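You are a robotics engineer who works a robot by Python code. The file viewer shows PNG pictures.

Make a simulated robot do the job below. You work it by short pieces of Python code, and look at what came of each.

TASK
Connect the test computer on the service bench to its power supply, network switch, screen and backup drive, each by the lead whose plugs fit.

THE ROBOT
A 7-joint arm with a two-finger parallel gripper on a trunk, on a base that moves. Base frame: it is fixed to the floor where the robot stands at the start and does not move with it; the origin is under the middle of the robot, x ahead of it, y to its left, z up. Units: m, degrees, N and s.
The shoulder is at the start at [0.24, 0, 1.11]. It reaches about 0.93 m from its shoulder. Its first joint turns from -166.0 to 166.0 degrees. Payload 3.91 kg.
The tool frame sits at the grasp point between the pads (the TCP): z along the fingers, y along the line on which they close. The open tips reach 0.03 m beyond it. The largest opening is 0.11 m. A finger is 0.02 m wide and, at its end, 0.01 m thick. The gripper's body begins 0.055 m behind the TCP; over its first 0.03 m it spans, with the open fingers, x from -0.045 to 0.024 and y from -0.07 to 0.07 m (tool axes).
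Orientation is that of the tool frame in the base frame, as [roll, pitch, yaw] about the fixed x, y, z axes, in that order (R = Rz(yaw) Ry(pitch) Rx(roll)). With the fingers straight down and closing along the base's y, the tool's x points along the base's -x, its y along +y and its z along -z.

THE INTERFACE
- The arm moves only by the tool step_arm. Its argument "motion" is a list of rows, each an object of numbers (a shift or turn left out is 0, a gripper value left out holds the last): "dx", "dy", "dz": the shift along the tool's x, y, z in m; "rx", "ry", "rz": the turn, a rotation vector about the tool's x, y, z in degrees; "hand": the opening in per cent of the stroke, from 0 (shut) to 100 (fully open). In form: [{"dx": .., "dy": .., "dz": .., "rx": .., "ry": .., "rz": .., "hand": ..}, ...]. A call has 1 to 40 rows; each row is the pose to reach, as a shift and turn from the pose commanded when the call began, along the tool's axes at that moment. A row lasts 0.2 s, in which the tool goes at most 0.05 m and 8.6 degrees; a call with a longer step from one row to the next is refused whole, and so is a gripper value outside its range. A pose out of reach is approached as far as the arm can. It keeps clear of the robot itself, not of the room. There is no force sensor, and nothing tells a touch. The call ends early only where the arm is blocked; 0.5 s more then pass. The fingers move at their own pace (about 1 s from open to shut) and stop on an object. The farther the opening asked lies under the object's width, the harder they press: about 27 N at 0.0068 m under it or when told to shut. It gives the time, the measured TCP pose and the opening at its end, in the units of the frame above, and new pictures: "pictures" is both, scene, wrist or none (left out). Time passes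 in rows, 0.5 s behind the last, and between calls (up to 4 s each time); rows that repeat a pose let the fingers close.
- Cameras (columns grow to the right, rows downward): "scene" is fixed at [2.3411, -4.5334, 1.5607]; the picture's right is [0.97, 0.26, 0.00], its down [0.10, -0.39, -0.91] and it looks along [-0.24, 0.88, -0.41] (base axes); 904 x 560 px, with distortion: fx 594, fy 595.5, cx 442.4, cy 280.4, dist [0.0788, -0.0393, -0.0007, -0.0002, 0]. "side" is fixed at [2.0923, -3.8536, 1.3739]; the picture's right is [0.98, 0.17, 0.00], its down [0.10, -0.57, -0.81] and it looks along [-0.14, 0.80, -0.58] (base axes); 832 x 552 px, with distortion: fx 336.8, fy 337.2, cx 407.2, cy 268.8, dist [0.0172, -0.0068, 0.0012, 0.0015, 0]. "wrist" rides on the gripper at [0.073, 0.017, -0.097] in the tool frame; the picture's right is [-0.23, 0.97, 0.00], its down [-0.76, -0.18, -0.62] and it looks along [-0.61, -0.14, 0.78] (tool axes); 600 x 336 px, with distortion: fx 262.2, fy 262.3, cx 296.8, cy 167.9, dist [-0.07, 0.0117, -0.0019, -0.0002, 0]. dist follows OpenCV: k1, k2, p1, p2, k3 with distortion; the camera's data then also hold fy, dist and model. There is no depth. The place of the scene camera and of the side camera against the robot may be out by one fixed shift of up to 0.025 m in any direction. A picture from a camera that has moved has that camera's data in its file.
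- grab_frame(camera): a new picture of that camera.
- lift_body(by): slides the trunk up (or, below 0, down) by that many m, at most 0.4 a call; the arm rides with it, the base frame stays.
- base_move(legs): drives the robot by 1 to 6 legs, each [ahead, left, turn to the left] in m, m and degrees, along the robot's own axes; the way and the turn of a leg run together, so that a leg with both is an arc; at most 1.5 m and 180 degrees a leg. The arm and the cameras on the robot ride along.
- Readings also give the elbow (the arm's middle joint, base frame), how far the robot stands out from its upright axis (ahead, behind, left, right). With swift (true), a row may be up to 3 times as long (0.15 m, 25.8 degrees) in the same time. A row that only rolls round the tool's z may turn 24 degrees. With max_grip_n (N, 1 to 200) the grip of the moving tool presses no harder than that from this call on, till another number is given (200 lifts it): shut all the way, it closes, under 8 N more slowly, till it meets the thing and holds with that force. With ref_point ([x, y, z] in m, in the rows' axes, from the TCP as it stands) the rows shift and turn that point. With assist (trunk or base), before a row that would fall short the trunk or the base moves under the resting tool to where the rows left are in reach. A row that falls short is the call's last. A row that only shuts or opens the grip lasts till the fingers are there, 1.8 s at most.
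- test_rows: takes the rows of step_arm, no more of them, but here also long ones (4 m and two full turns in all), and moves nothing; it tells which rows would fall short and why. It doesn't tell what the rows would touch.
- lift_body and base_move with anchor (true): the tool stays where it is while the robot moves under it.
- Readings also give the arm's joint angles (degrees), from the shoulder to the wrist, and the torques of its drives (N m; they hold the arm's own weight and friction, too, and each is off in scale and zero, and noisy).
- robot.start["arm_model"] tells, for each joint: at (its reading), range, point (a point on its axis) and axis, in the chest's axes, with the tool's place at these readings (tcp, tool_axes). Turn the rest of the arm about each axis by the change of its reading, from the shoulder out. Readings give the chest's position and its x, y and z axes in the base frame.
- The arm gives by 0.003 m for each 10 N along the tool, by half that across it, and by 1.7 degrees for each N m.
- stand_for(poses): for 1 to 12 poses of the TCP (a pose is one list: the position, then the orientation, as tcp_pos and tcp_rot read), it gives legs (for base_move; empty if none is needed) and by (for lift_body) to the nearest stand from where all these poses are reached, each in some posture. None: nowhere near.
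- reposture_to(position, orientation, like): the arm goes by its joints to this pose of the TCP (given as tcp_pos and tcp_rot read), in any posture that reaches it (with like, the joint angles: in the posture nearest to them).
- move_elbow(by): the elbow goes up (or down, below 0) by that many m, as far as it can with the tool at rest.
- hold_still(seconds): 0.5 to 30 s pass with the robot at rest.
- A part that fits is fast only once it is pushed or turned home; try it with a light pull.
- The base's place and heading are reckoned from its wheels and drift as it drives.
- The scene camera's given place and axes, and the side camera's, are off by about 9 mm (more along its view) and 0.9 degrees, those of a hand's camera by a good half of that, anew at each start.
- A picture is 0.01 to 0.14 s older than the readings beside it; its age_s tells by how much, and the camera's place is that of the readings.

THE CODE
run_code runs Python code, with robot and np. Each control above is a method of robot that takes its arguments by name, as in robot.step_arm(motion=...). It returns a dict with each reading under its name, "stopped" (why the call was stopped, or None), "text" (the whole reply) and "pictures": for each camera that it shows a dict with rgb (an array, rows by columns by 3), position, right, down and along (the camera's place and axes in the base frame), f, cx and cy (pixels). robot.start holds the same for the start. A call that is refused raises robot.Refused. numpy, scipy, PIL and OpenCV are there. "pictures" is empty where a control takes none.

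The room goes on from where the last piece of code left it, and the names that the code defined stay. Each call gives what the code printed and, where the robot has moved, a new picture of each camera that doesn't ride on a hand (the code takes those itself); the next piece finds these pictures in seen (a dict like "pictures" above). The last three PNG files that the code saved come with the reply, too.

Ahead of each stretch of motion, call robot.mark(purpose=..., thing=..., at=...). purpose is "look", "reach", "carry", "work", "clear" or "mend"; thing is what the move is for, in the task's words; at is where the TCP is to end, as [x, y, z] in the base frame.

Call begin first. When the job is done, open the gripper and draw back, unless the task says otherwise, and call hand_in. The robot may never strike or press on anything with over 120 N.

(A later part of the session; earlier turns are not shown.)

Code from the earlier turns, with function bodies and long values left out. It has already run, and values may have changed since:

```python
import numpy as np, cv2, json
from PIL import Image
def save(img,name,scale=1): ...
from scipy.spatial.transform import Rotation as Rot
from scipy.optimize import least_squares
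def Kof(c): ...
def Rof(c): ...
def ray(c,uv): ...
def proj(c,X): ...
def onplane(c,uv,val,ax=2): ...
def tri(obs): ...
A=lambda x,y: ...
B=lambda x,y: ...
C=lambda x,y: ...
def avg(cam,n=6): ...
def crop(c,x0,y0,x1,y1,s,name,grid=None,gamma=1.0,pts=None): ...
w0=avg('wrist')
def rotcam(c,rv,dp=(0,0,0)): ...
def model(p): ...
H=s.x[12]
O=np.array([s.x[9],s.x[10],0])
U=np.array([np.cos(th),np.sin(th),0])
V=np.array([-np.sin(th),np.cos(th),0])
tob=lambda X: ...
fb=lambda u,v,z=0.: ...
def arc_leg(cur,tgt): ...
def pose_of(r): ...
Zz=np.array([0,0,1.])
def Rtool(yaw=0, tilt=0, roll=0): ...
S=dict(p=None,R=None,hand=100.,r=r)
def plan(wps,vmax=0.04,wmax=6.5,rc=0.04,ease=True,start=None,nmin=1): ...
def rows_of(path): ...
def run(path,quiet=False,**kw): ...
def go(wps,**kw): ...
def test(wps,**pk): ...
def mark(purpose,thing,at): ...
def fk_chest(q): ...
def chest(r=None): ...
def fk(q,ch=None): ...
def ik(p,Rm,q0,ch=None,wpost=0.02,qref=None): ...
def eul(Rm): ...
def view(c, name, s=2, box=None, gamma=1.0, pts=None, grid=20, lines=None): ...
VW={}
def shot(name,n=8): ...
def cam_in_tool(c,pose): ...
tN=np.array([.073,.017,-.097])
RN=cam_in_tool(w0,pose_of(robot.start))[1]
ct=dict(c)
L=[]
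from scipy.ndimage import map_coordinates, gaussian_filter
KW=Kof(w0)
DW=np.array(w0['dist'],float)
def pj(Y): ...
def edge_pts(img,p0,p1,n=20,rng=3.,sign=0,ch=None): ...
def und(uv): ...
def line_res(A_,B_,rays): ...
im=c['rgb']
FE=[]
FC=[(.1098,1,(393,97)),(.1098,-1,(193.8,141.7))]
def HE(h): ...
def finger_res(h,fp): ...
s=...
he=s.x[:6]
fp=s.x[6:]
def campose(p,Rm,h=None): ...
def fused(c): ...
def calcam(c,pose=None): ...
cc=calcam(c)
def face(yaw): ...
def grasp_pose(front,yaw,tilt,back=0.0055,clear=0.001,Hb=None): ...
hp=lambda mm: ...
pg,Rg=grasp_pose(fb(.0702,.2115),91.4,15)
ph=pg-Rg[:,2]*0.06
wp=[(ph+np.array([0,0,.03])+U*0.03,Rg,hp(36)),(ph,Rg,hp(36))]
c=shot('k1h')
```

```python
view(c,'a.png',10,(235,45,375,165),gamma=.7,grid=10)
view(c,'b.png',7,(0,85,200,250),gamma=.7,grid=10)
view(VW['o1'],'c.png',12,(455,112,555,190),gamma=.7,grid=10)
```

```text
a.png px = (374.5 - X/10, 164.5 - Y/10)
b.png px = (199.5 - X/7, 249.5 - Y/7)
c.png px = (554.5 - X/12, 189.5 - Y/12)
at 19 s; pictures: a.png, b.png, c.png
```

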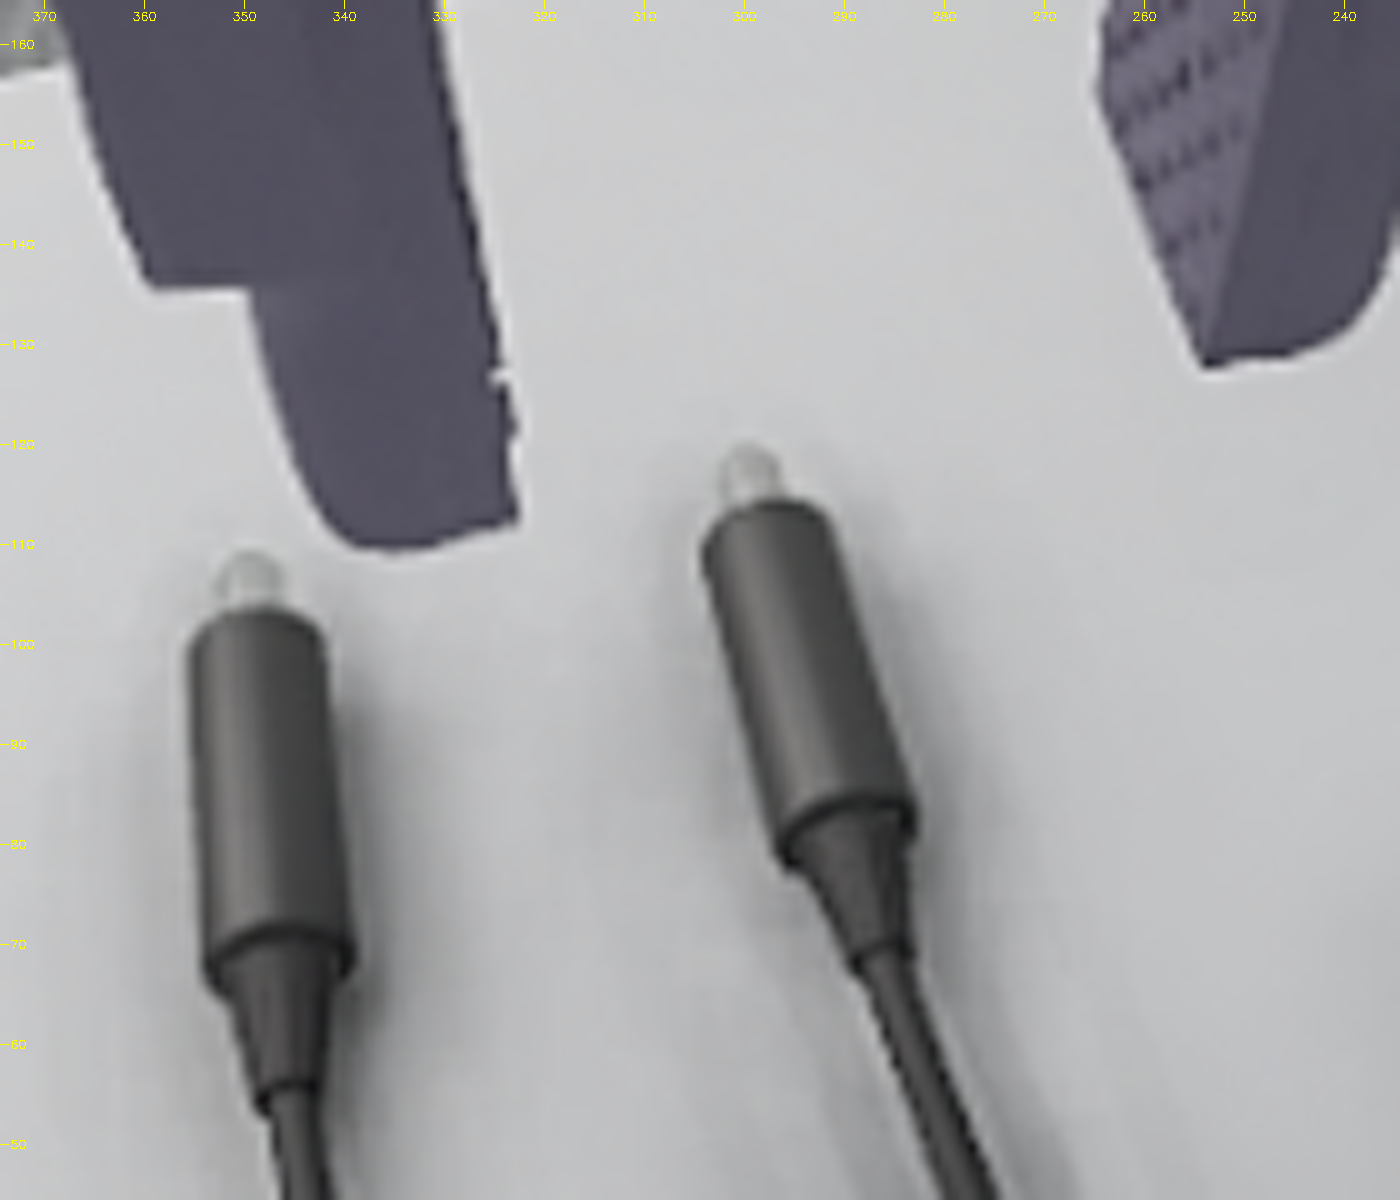

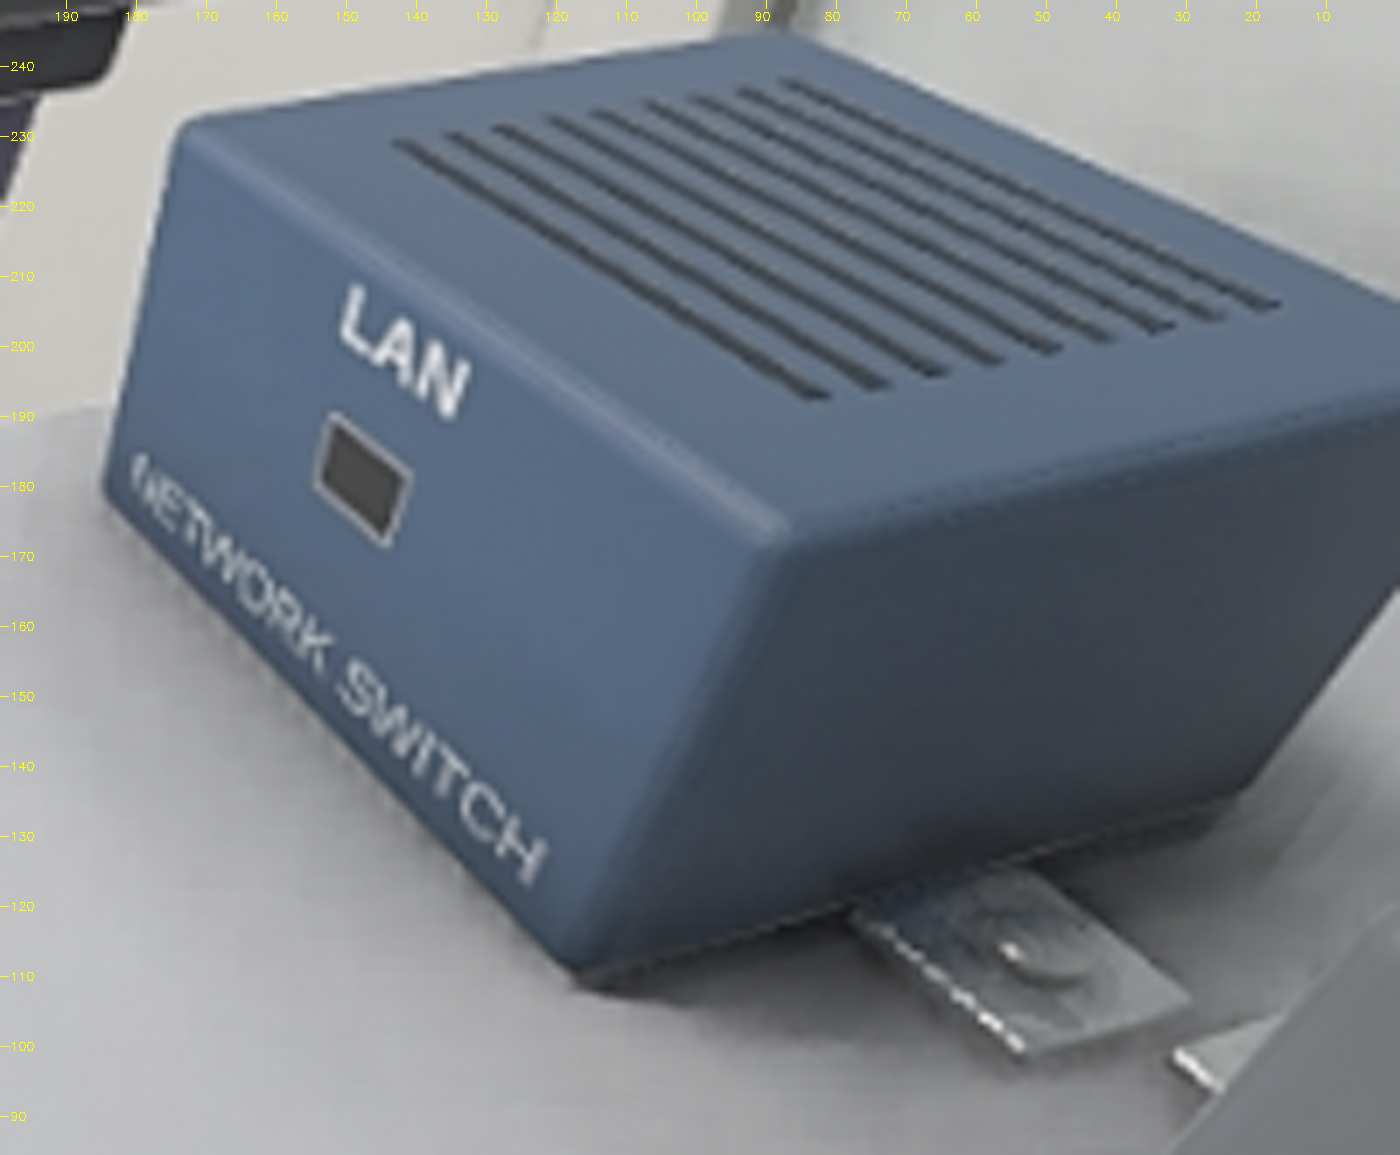

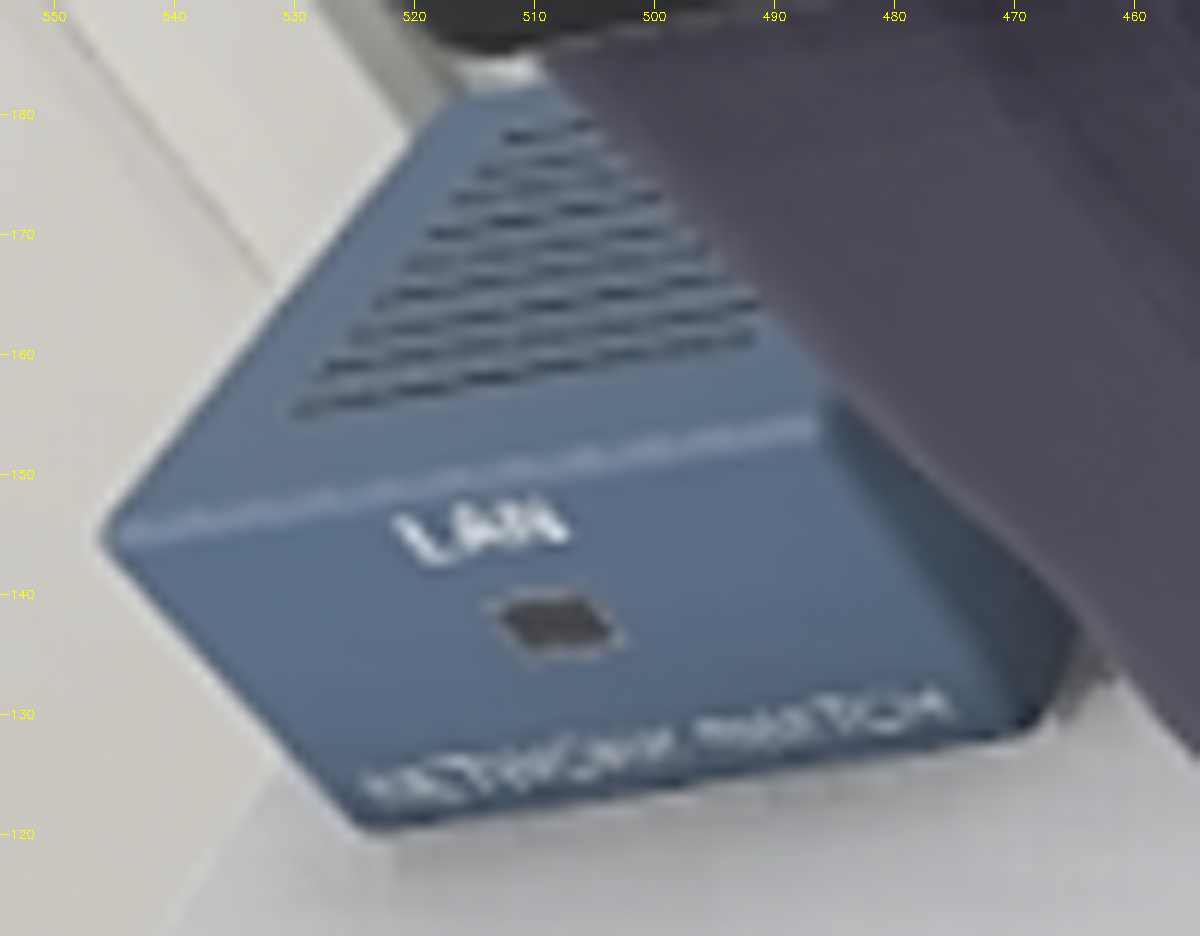

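```python
RB=np.array([U,V,Zz])   # base -> bench axes
def tobp(p,Rm): return RB@(p-O),RB@Rm
FE.append((.036,-1,'tip',und(edge_pts(c['rgb'],(255.5,131),(264,152),12,2))))
FE.append((.036,-1,'far',und(edge_pts(c['rgb'],(264.5,158),(256,222),20,2))))
FC+=[(.036,1,(322.7,112.3)),(.036,-1,(254.2,127.7))]
OBS={}  # point name -> {view:(uv,sigma)}
def ob(view_,sig=.4,**kw):
    for k,uv in kw.items(): OBS.setdefault(k,{})[view_]=(np.array(uv,float),sig)
ob('k1h',k1f=(297.75,111.1),k1r=(289.75,80.7),k1s=(286.35,68.7),k2f=(348.85,100.2),k2r=(346.55,68.3),k2s=(345.4,54.8),
   sw_s=(147.8,181.0),sw_vFL=(143.1,229.2),sw_vFR=(81.6,192.6),sw_vBL=(87.4,237.8),sw_L=(150.5,201.6),sw_N=(134.1,189.8),sw_H=(124.5,126.9))
ob('o1',k1f=(529.7,50.9),k1r=(508.4,54.4),k1s=(501.2,55.7),k2f=(545.4,19.5),k2r=(522.4,23.2),k2s=(514.5,24.0),
   sw_s=(508.1,137.5),sw_vFL=(530.2,155.25),sw_vFR=(491.6,161.2),sw_vBL=(512.6,178.1),sw_L=(519.7,142.7),sw_N=(507.2,144.5),sw_H=(476.8,130.9))
PT={};DP={}
from scipy.sparse import lil_matrix
def vpose(name,d=None):
    c=VW[name]
    if 'fz' not in c: c['fz']=tobp(*fused(c))
    p,Rm=c['fz'];d=DP.get(name,np.zeros(6)) if d is None else d
    return p+d[:3],Rot.from_rotvec(d[3:]).as_matrix()@Rm
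def vcam(name,d=None,h=None): return campose(*vpose(name,d),h)
def vproj(name,X):
    t,Rc=vcam(name);return pj((np.atleast_2d(X)-t)@Rc.T)
def vray(name,uv):
    t,Rc=vcam(name);d=und(uv)[0]@Rc;return t,d/np.linalg.norm(d)
def vplane(name,uv,val,ax=2):
    t,d=vray(name,uv);return t+d*(val-t[ax])/d[ax]
def vtri(d):
    A_=np.zeros((3,3));b=np.zeros(3)
    for v,uv in d.items():
        o,r=vray(v,uv);M=np.eye(3)-np.outer(r,r);A_+=M;b+=M@o
    return np.linalg.solve(A_,b)
CON=[]  # (names, axis, sigma): equal coordinate
def BA(verbose=True,sp=.0006,sr=.15):
    global he,fp
    names=[k for k in OBS if len(OBS[k])>1];views=sorted({v for k in names for v in OBS[k]})
    for k in names:
        if k not in PT: PT[k]=vtri({v:o[0] for v,o in OBS[k].items()})
    nv=len(views);ix={k:i for i,k in enumerate(names)}
    byv={v:[k for k in names if v in OBS[k]] for v in views}
    dat={v:(np.array([ix[k] for k in byv[v]]),np.array([OBS[k][v][0] for k in byv[v]]),np.array([OBS[k][v][1] for k in byv[v]])) for v in views}
    def f(x,det=False):
        h=x[:6];D=x[9:9+6*nv].reshape(-1,6);X=x[9+6*nv:].reshape(-1,3);r=[];dd={}
        for i,v in enumerate(views):
            t,Rc=vcam(v,D[i],h);ii,uv,sg=dat[v];e=pj((X[ii]-t)@Rc.T)-uv;dd[v]=e
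            r+=[(e/sg[:,None]).ravel(),D[i,:3]/sp,D[i,3:]/np.radians(sr)]
        for ns,ax,sg in CON:
            jj=[ix[k] for k in ns if k in ix]
            if len(jj)>1: r.append((X[jj,ax]-X[jj,ax].mean())/sg)
        r+=[finger_res(h,x[6:9]),h[:3]/.004,h[3:]/np.radians(.45)]
        return dd if det else np.concatenate(r)
    x0=np.r_[he,fp,np.concatenate([DP.get(v,np.zeros(6)) for v in views]),np.concatenate([PT[k] for k in names])]
    s=least_squares(f,x0,x_scale=1e-3,loss='soft_l1',f_scale=2,max_nfev=25)
    x=s.x;he=x[:6];fp=x[6:9]
    for i,v in enumerate(views): DP[v]=x[9+6*i:15+6*i]
    for k in names: PT[k]=x[9+6*nv+3*ix[k]:][:3]
    if verbose:
        sd_=np.sqrt(np.diag(np.linalg.inv(s.jac.T@s.jac)))
        print('he mm',he[:3]*1e3,'+-',sd_[:3]*1e3,'deg',np.degrees(he[3:]),'+-',np.degrees(sd_[3:6]),'fp',fp*1e3,'cost',s.cost)
        dd=f(x,True)
        for v in views:
            n=np.linalg.norm(dd[v],axis=1);j=n.argmax()
            print(' ',v,len(n),'rms %.2f worst %s %.2f'%(np.sqrt((n**2).mean()),byv[v][j],n[j]),'d mm',(DP[v][:3]*1e3).round(1),'deg',np.degrees(DP[v][3:]).round(2))
CON+=[(['k1f','k1r','k2f','k2r'],2,.0002),(['sw_vFL','sw_vFR','sw_vBL'],2,.0001)]
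BA()
for k in PT: print(k,PT[k]*1e3)
for a,b in(('k1f',((304.2,109.7),(291.3,112.5))),('k1r',((296.7,78.7),(282.8,82.7))),('k2r',((354.1,67.5),(339,69)))):
    print(np.linalg.norm(vplane('k1h',b[0],PT[a][2])-vplane('k1h',b[1],PT[a][2])))
```

```text
he mm [1.6502 2.1519 0.3215] +- [0.4664 0.3917 0.764 ] deg [-0.6202 -0.1224  0.6078] +- [0.1032 0.1795 0.1397] fp [ 9.5599 30.0112  0.9457] cost 13.66414095728035
  k1h 13 rms 0.13 worst sw_N 0.21 d mm [ 0.  -0.1 -0.1] deg [ 0.02 -0.01  0.03]
  o1 13 rms 0.26 worst sw_N 0.51 d mm [-0.   0.1  0.1] deg [ 0.02  0.07 -0.06]
k1f [ 70.3678 211.2539 805.6697]
k1r [ 98.9866 211.4757 805.7128]
k1s [109.3924 211.4623 806.8669]
k2f [ 71.0051 171.2813 805.6829]
k2r [ 99.2145 171.7035 805.715 ]
k2s [108.9728 171.7205 805.1941]
sw_s [ 52.116  347.8752 831.8417]
sw_vFL [ 23.6667 364.9822 861.3649]
sw_vFR [ 87.9627 366.4376 861.3667]
sw_vBL [ 22.905  426.2094 861.3621]
sw_L [ 30.0627 359.314  837.7228]
sw_N [ 52.3293 358.8594 838.5967]
sw_H [ 98.7086 339.6894 814.7332]
0.010328282484723424
0.010138790971450573
0.010392869411332441
at 19 s; pictures: none, as the robot has not moved
```

```python
H=0.8005
def est(name):
    c=VW[name];Rk=Rof(c).T@RN;pk=np.array(c['position'])-Rk@tN;pc,Rc=c['cmd']
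    pq,Rq,_,_=fk(c['q'],c.get('ch'))
    for lab,(p,Rm) in dict(read=c['meas'],cam=(pk,Rk),fk=(pq,Rq)).items():
        print('   ',name,lab,(RB@(p-pc)*1e3).round(1),(RB@np.degrees(Rot.from_matrix(Rm@Rc.T).as_rotvec())).round(2))
def shot(name,n=8):
    c=avg('wrist',n);c['cmd']=(S['p'].copy(),S['R'].copy());c['meas']=pose_of(S['r']);c['q']=S['r']['joint angles'];c['ch']=chest();c['grip']=S['r']['grip_width'];c['tq']=S['r']['joint torques'];VW[name]=c;DP.pop(name,None);return c
est('k1h')
pg,Rg=grasp_pose(fb(.0704,.21125),90.5,15,clear=.0012)
r=go([(pg,Rg,hp(34))],vmax=.025)
c=shot('k1g');est('k1g')
view(c,'c.png',6,(200,40,420,220),gamma=.7,pts=vproj('k1g',[PT[k] for k in('k1f','k1r','k1s','k2f','k2r','k2s')]),grid=10)
```

```text
k1h read [1.4 1.6 0.9] [-0.29 -0.01  0.32]
    k1h cam [0.3 0.2 0.6] [-0.   -0.2   0.17]
    k1h fk [0.8 1.8 0.5] [-0.11 -0.22  0.23]
t 20.7 tcp(b) [0.0938 0.2108 0.8332] err mm(b) [ 0.5 -0.7 -0.1] deg [-0.19 -0.1   0.19] grip 0.0339 
 q [63.7, 72.6, -95.0, 126.5, 79.9, -83.1, -26.8] tq [0.61, 9.88, 8.5, 2.44, 0.09, 0.22, 0.08] elbow [0.4544 0.0255 1.0031] trunk [-0.625, 0.057]
    k1g read [ 0.5 -0.7 -0.1] [-0.19 -0.1   0.19]
    k1g cam [ 0.9 -0.9 -0.4] [-0.08 -0.14  0.04]
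    k1g fk [0.2 0.7 0.3] [-0.16 -0.07  0.15]
c.png px = (419.5 - X/6, 219.5 - Y/6)
at 21 s; pictures: scene, side, c.png
```

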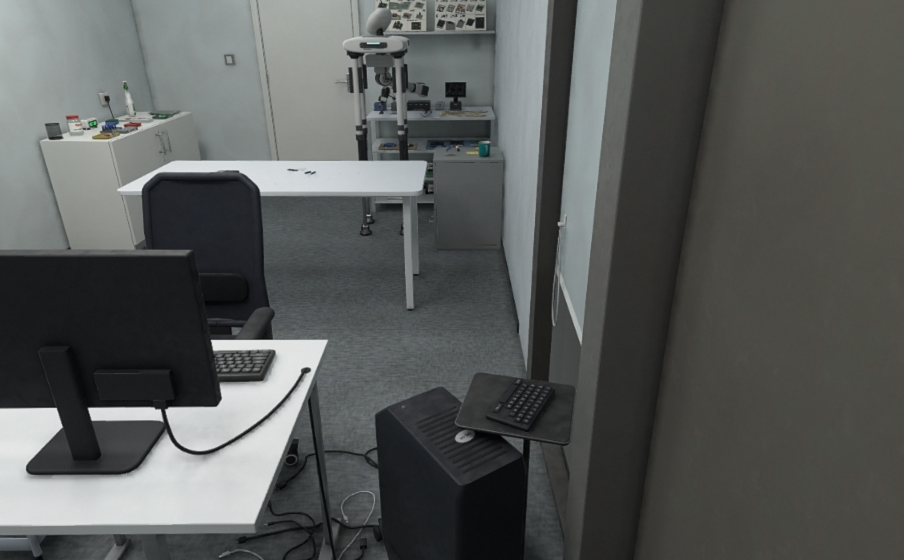

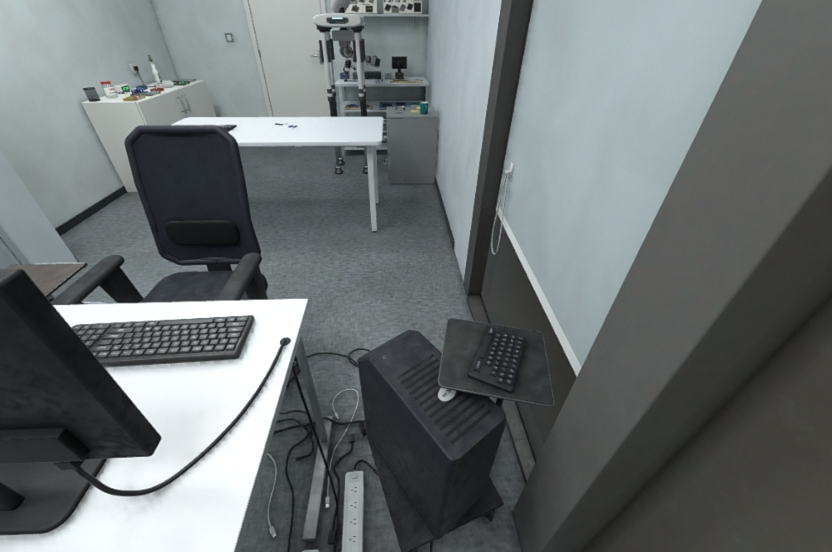

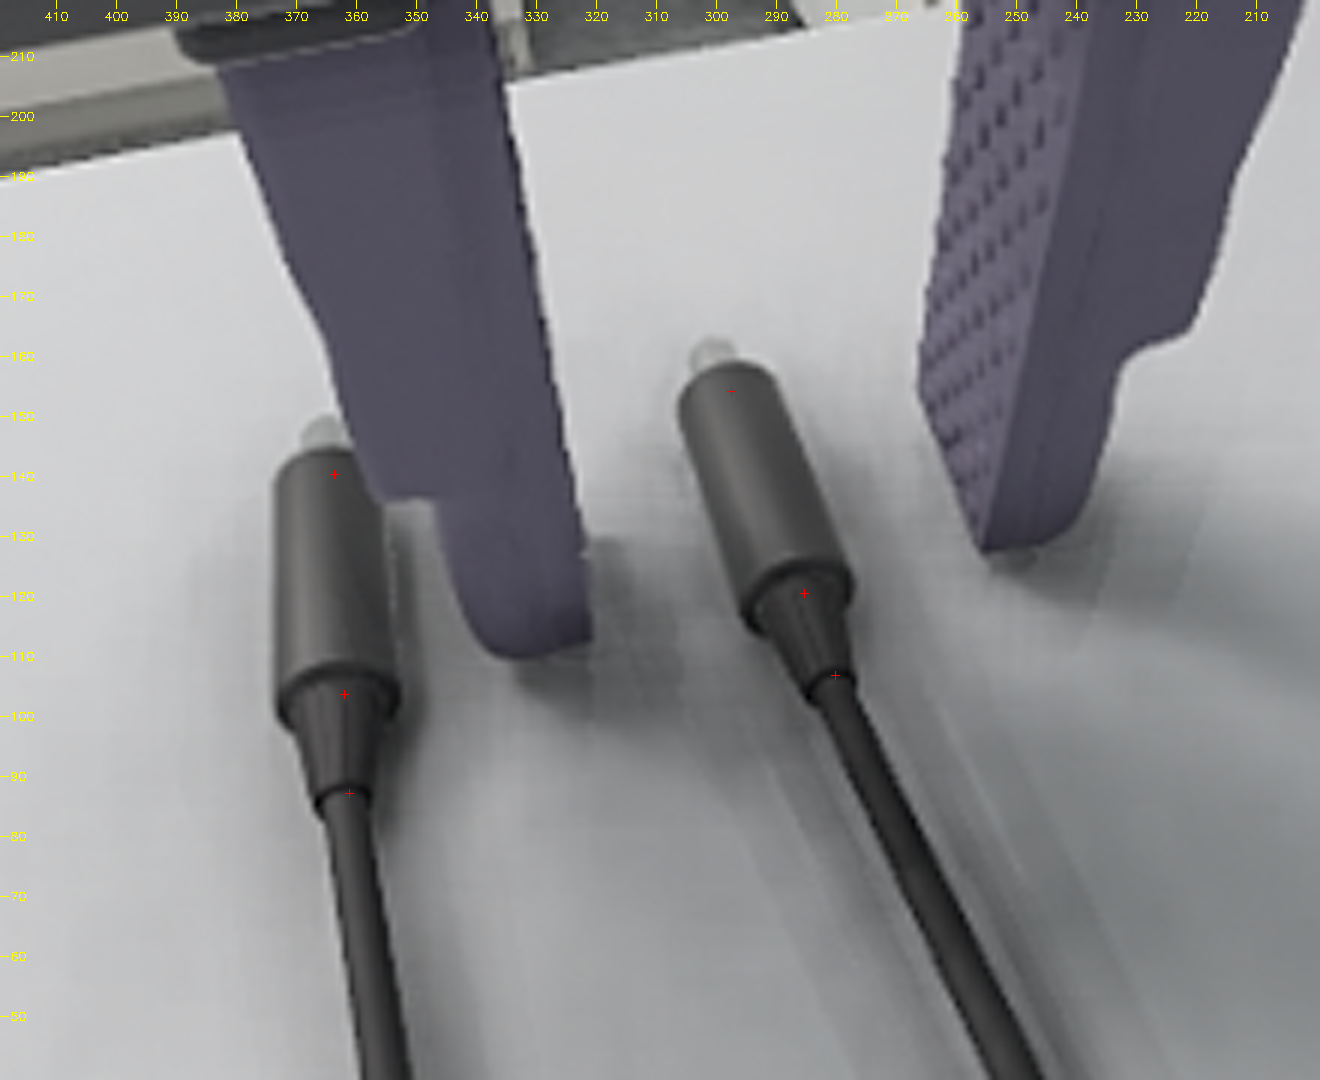

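```python
r=run([(S['p'],S['R'],0.)])
c=shot('k1c');est('k1c')
view(c,'a.png',8,(230,70,370,200),gamma=.6,grid=10)
view(VW['k1g'],'b.png',5,(0,120,230,320),gamma=.7,grid=10)
```

```text
t 21.7 tcp(b) [0.0938 0.2108 0.8332] err mm(b) [ 0.5 -0.7 -0.1] deg [-0.19 -0.1   0.19] grip 0.0097 
 q [63.7, 72.6, -95.0, 126.5, 79.9, -83.1, -26.8] tq [0.05, 9.2, 8.27, 2.44, 0.13, 0.22, 0.03] elbow [0.4544 0.0255 1.0031] trunk [-0.625, 0.057]
    k1c read [ 0.5 -0.7 -0.1] [-0.19 -0.1   0.19]
    k1c cam [ 0.9 -0.9 -0.4] [-0.08 -0.14  0.04]
    k1c fk [0.2 0.7 0.3] [-0.16 -0.07  0.15]
a.png px = (369.5 - X/8, 199.5 - Y/8)
b.png px = (229.5 - X/5, 319.5 - Y/5)
at 22 s; pictures: scene, side, a.png, b.png
```

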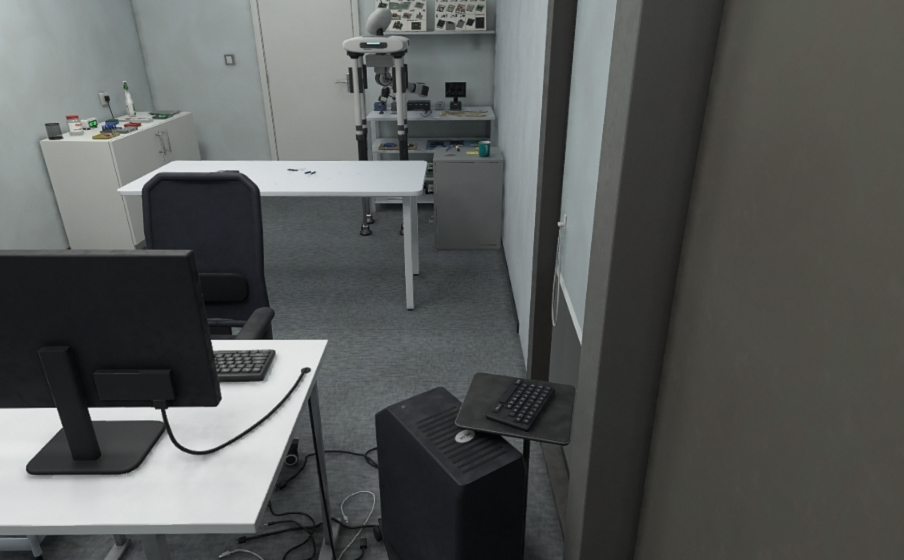

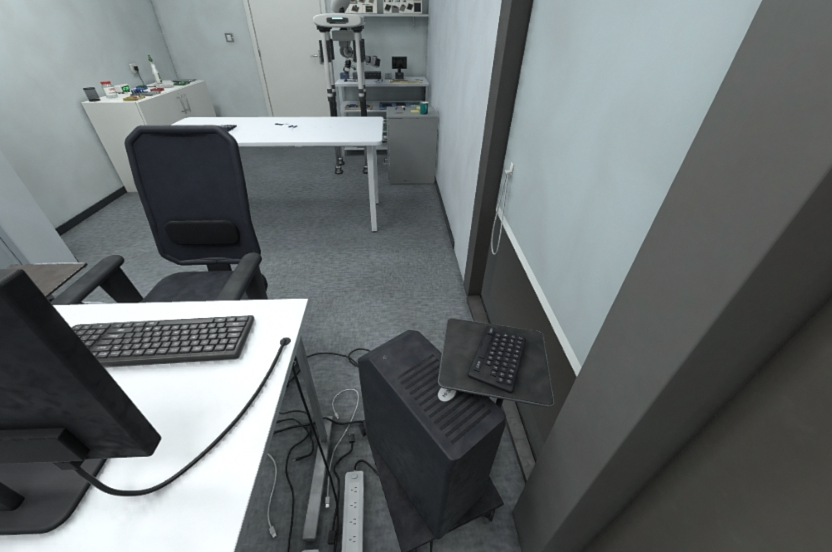

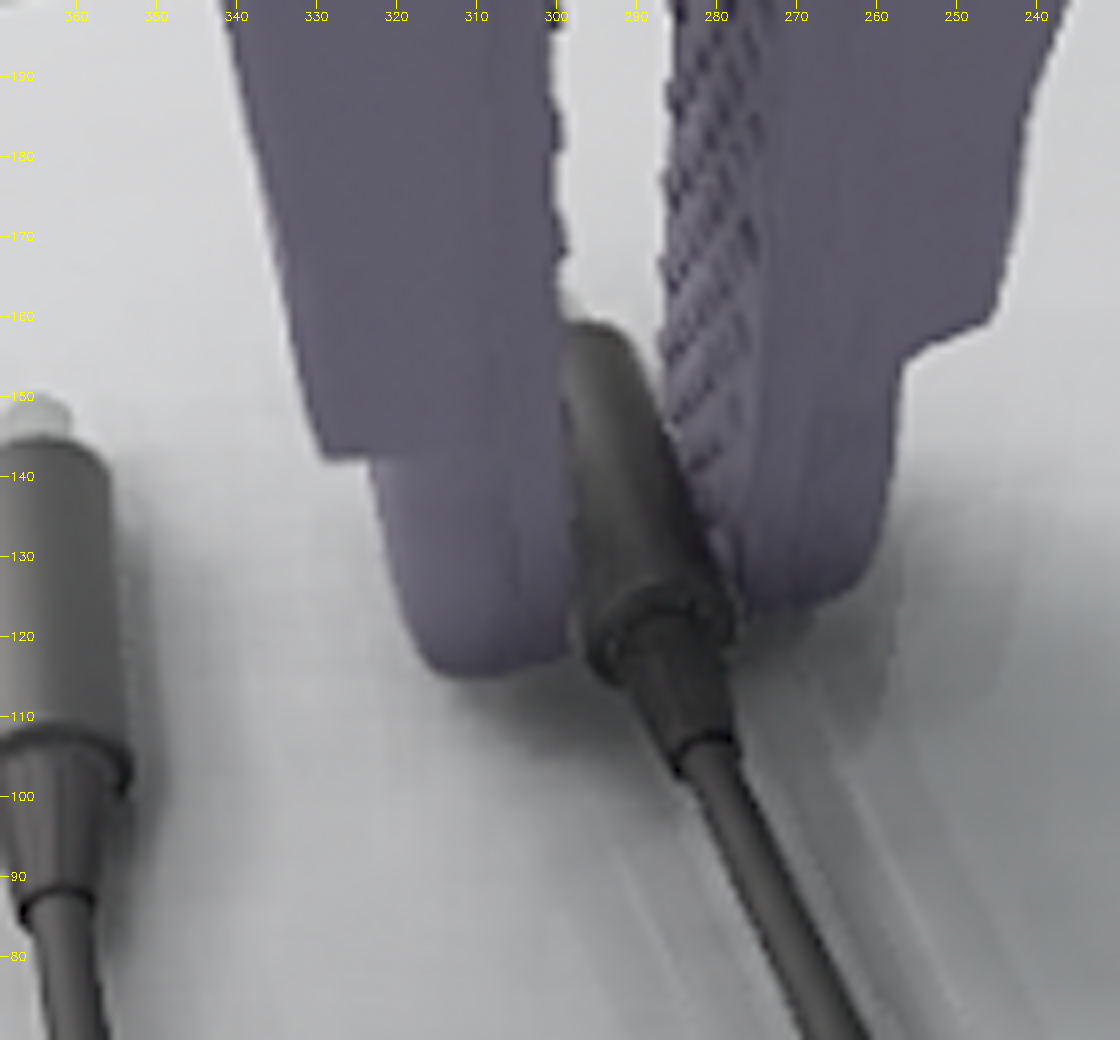

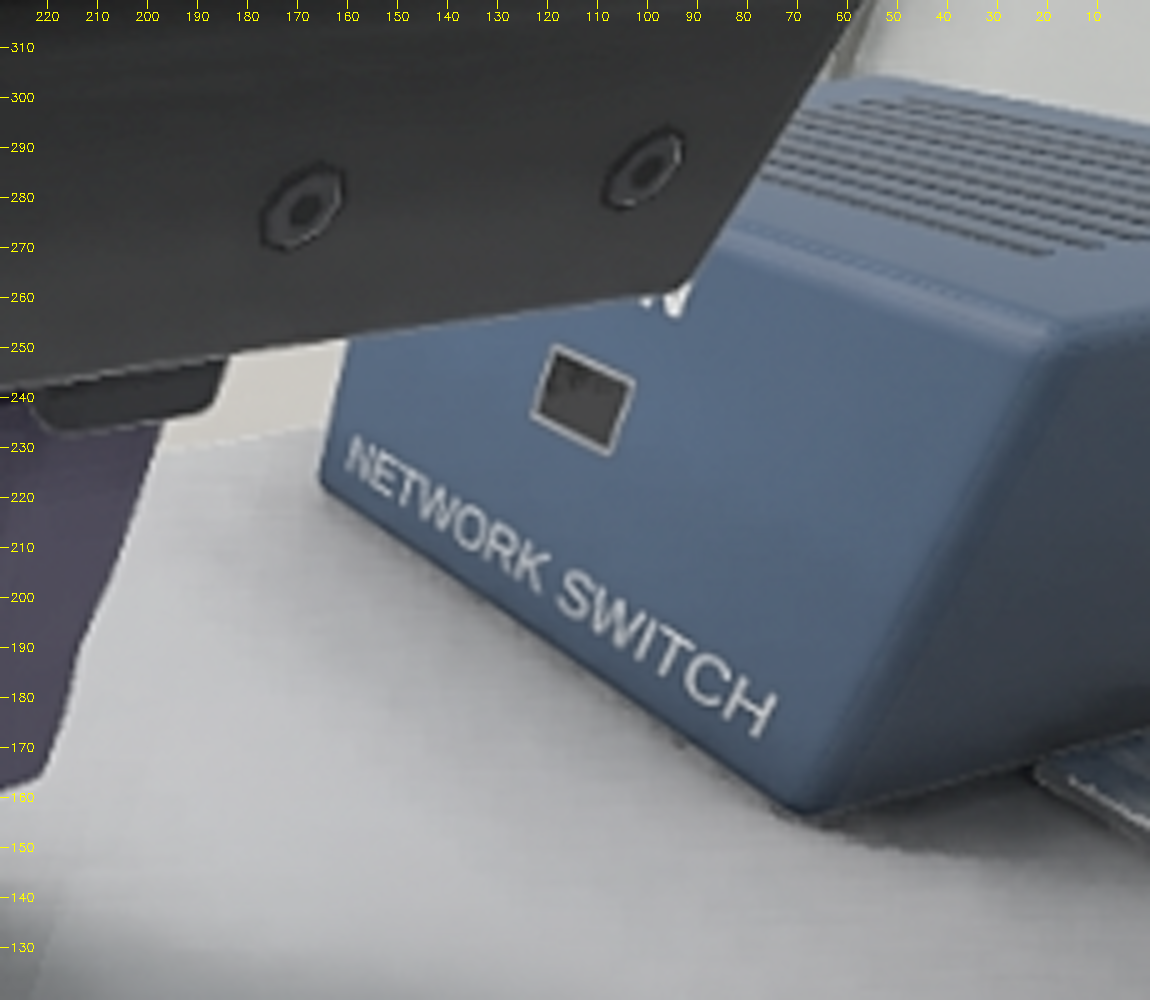

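```python
ob('k1g',k1f=(298.25,153.8),k1r=(286.4,119.7),k1s=(280.9,105.3),k2r=(363,103),k2s=(362.2,86.2),
   sw_s=(229.5-583/5,319.5-400/5),sw_vFR=(229.5-1052/5,319.5-253/5),sw_vBL=(229.5-905/5,319.5-99/5),sw_H=(229.5-752/5,319.5-709/5),sw_N=(229.5-680/5,319.5-316/5))
FC+=[(.0339,1,(419.5-592/6,219.5-638/6)),(.0339,-1,(419.5-983/6,219.5-553/6)),(.0097,1,(369.5-570/8,199.5-655/8))]
CON.append((['sw_s','sw_L','sw_N','sw_H'],1,.001))
BA()
for k in PT: print(k,PT[k]*1e3)
def intool(view_,X):
    p,Rm=vpose(view_);return Rm.T@(X-p)
print(intool('k1g',PT['k1f'])*1e3,intool('k1g',PT['k1r'])*1e3)
HP=dict(f=intool('k1g',PT['k1f'])*[1,0,1],tilt=15)
def plug_pose(fr,yaw=0,pitch=0,roll=0):
    """tool pose (base frame) that puts the held plug's front face centre at fr (bench coords)"""
    Rm=Rtool(yaw,HP['tilt']+pitch,roll);return fb(*fr)-Rm@HP['f'],Rm
wp=[(S['p']+Zz*.035+U*.005,S['R'],0,.025),plug_pose((.15,.24,.865),45),plug_pose((.245,.275,.86),0)]
test(wp)
mark('carry','black power lead, first plug, to the computer 12V DC socket',plug_pose((.322,.35,.833))[0])
r=go(wp,vmax=.03)
c=shot('k1a');est('k1a');view(c,'c.png',2.5,gamma=.8)
```

```text
he mm [1.6097 2.1758 0.2553] +- [0.399  0.357  0.7492] deg [-0.6092 -0.0769  0.6061] +- [0.0963 0.1584 0.1264] fp [ 9.5628 30.0324  0.967 ] cost 19.806552110939133
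  k1g 10 rms 0.20 worst sw_H 0.41 d mm [-0.2  0.2  0.1] deg [ 0.03 -0.02 -0.02]
  k1h 13 rms 0.25 worst sw_H 0.44 d mm [ 0.1 -0.4 -0.2] deg [0.02 0.02 0.07]
  o1 13 rms 0.34 worst sw_L 0.65 d mm [0.  0.1 0.1] deg [ 0.    0.06 -0.08]
k1f [ 70.6796 210.9846 805.7511]
k1r [ 99.2968 211.1368 805.7887]
k1s [109.3937 211.2979 806.2172]
k2f [ 71.3661 171.0204 805.7578]
k2r [ 99.4966 171.4611 805.7929]
k2s [109.2179 171.4673 805.0867]
sw_s [ 56.9345 343.119  835.7008]
sw_vFL [ 25.7066 362.9049 862.3628]
sw_vFR [ 89.5354 364.431  862.3735]
sw_vBL [ 25.0955 423.3567 862.3488]
sw_L [ 46.5971 343.5518 849.6287]
sw_N [ 66.5481 343.4335 850.1522]
sw_H [ 95.6286 343.2104 810.9137]
[-15.1076  -0.0641  32.389 ] [12.5376  0.0618 24.9934]
17 rows
every row is in reach
t 25.5 tcp(b) [0.2447 0.2519 0.8891] err mm(b) [-0.3 -0.1  1.7] deg [-0.2   0.   -0.06] grip 0.0097 
 q [78.0, 74.7, -86.7, 129.0, 68.5, -92.3, 49.3] tq [0.95, 9.78, 7.85, 2.16, -0.18, 0.19, -0.01] elbow [ 0.4948 -0.0514  1.017 ] trunk [-0.625, 0.057]
    k1a read [-0.3 -0.1  1.7] [-0.2   0.   -0.06]
    k1a cam [-0.7 -0.1  1.2] [-0.02  0.15 -0.12]
    k1a fk [-0.9  0.6  1. ] [-0.    0.14  0.01]
c.png px = (599.5 - X/2.5, 335.5 - Y/2.5)
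at 26 s; pictures: scene, side, c.png
```

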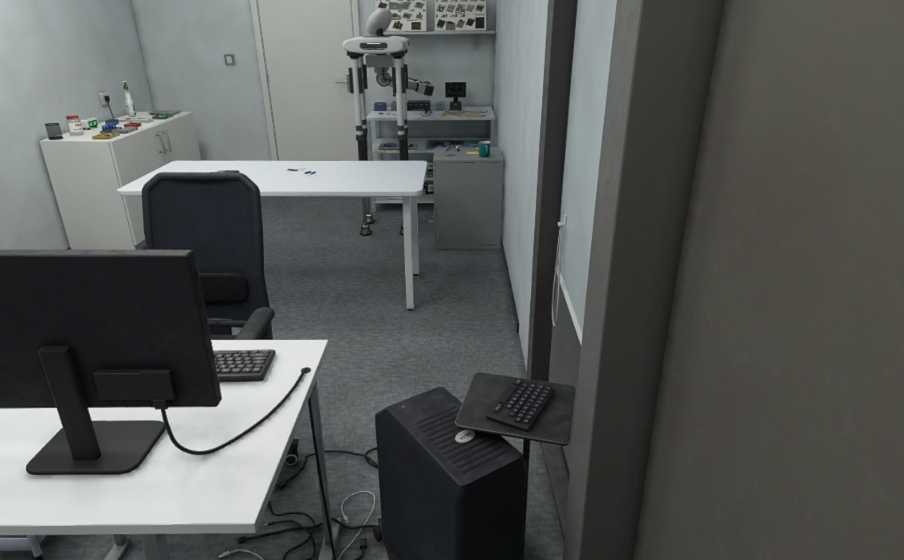

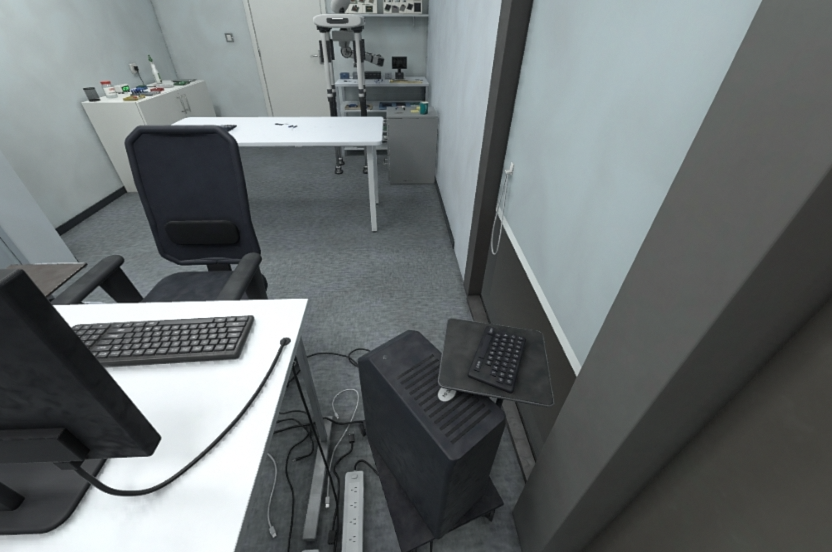

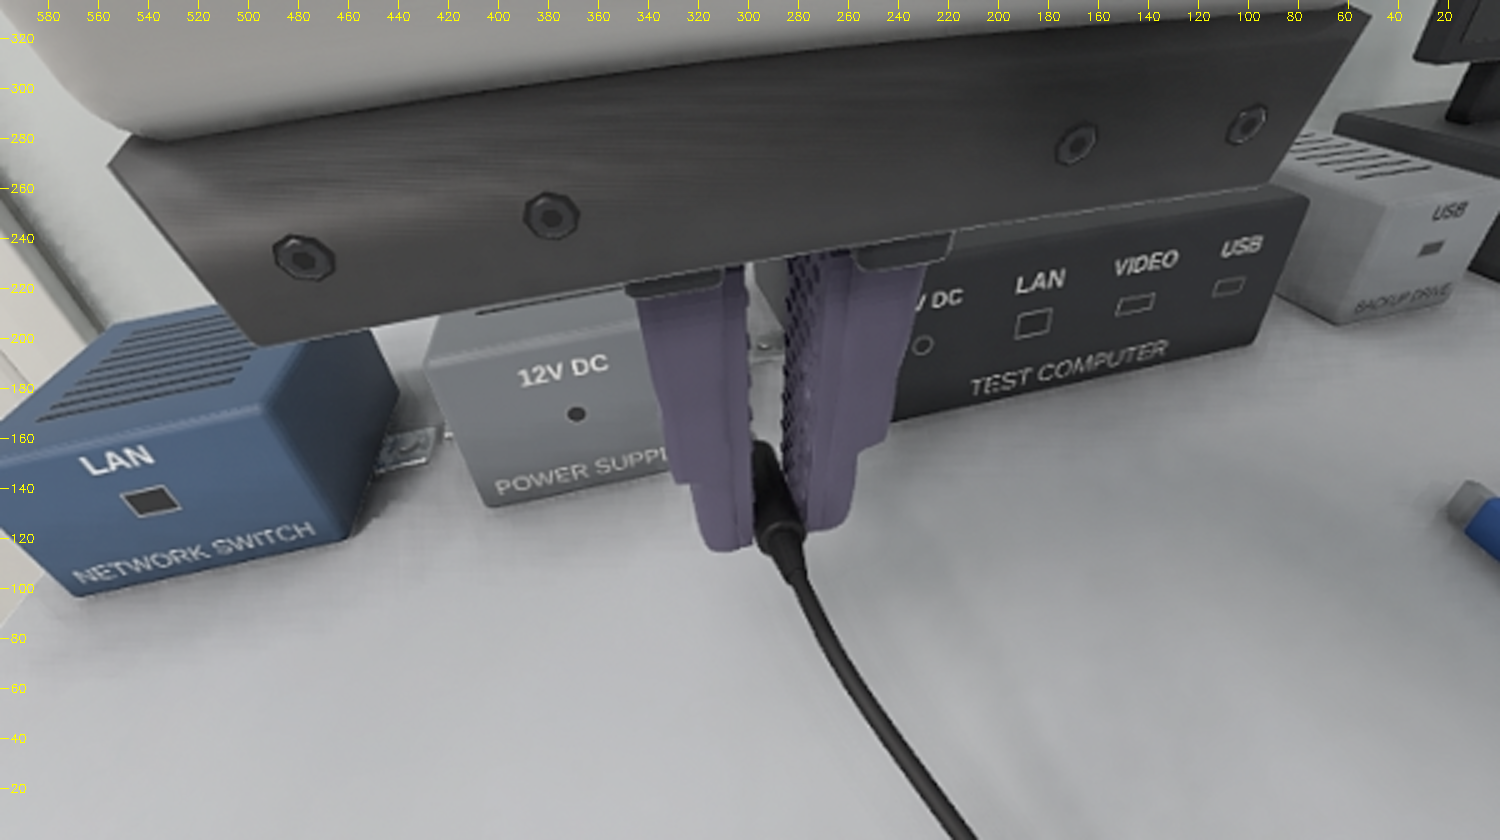

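```python
def gray(name):
    c=VW[name]
    if 'g' not in c: c['g']=c['rgb'].astype(np.float32).mean(2)
    return c['g']
def rect(name,X0,e1,e2,w,h,res=.00025,color=False):
    a=np.arange(-w/2,w/2+1e-9,res);b=np.arange(h/2,-h/2-1e-9,-res)
    G=X0+a[None,:,None]*e1+b[:,None,None]*e2
    uv=vproj(name,G.reshape(-1,3)).reshape(len(b),len(a),2).astype(np.float32)
    src=VW[name]['rgb'] if color else gray(name)
    return cv2.remap(src,uv[...,0],uv[...,1],cv2.INTER_CUBIC),uv
def fax(deg): return np.array([np.cos(np.radians(deg)),np.sin(np.radians(deg)),0])
ez=np.array([0,0,1.])
d1=vtri({'o1':(379.5-317/9,209.5-424/9),'k1a':(599.5-923/2.5,335.5-345/2.5)});print(d1)
d2=vtri({'o1':(379.5-1063/9,209.5-314/9),'k1a':(599.5-1229/2.5,335.5-287/2.5)});print(d2)
def mosaic(names,u0,u1,vf,ang,fn,res=.0003,gam=.7):
    out=[]
    for n in names:
        a,_=rect(n,np.array([(u0+u1)/2,vf,.835]),fax(ang),ez,u1-u0,.08,res,True)
        a=np.ascontiguousarray((255*(a/255.)**gam).astype(np.uint8))
        for u in np.arange(np.ceil(u0*50)/50,u1,.02):
            X=int((u-u0)/res);cv2.line(a,(X,0),(X,6),(255,255,0),1);cv2.putText(a,'%d'%round(u*1e3),(X-12,18),0,.4,(255,255,0),1)
        for z in(.81,.83,.85):
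            Y=int((.875-z)/res);cv2.line(a,(0,Y),(6,Y),(255,255,0),1);cv2.putText(a,'%d'%round(z*1e3),(8,Y+4),0,.4,(255,255,0),1)
        out.append(a)
    Image.fromarray(np.vstack(out)).save(fn)
mosaic(['o1','k1a','k1h','k1g'],0,.28,.345,1.2,'a.png',.00025)
mosaic(['o1','k1a'],.28,.66,.353,1.2,'b.png',.00025)
view(c,'c.png',8,(230,70,370,200),gamma=.6,grid=10);
```

```text
[0.3232 0.3458 0.8359]
[0.4613 0.3473 0.8358]
c.png px = (369.5 - X/8, 199.5 - Y/8)
at 26 s; pictures: a.png, b.png, c.png
```

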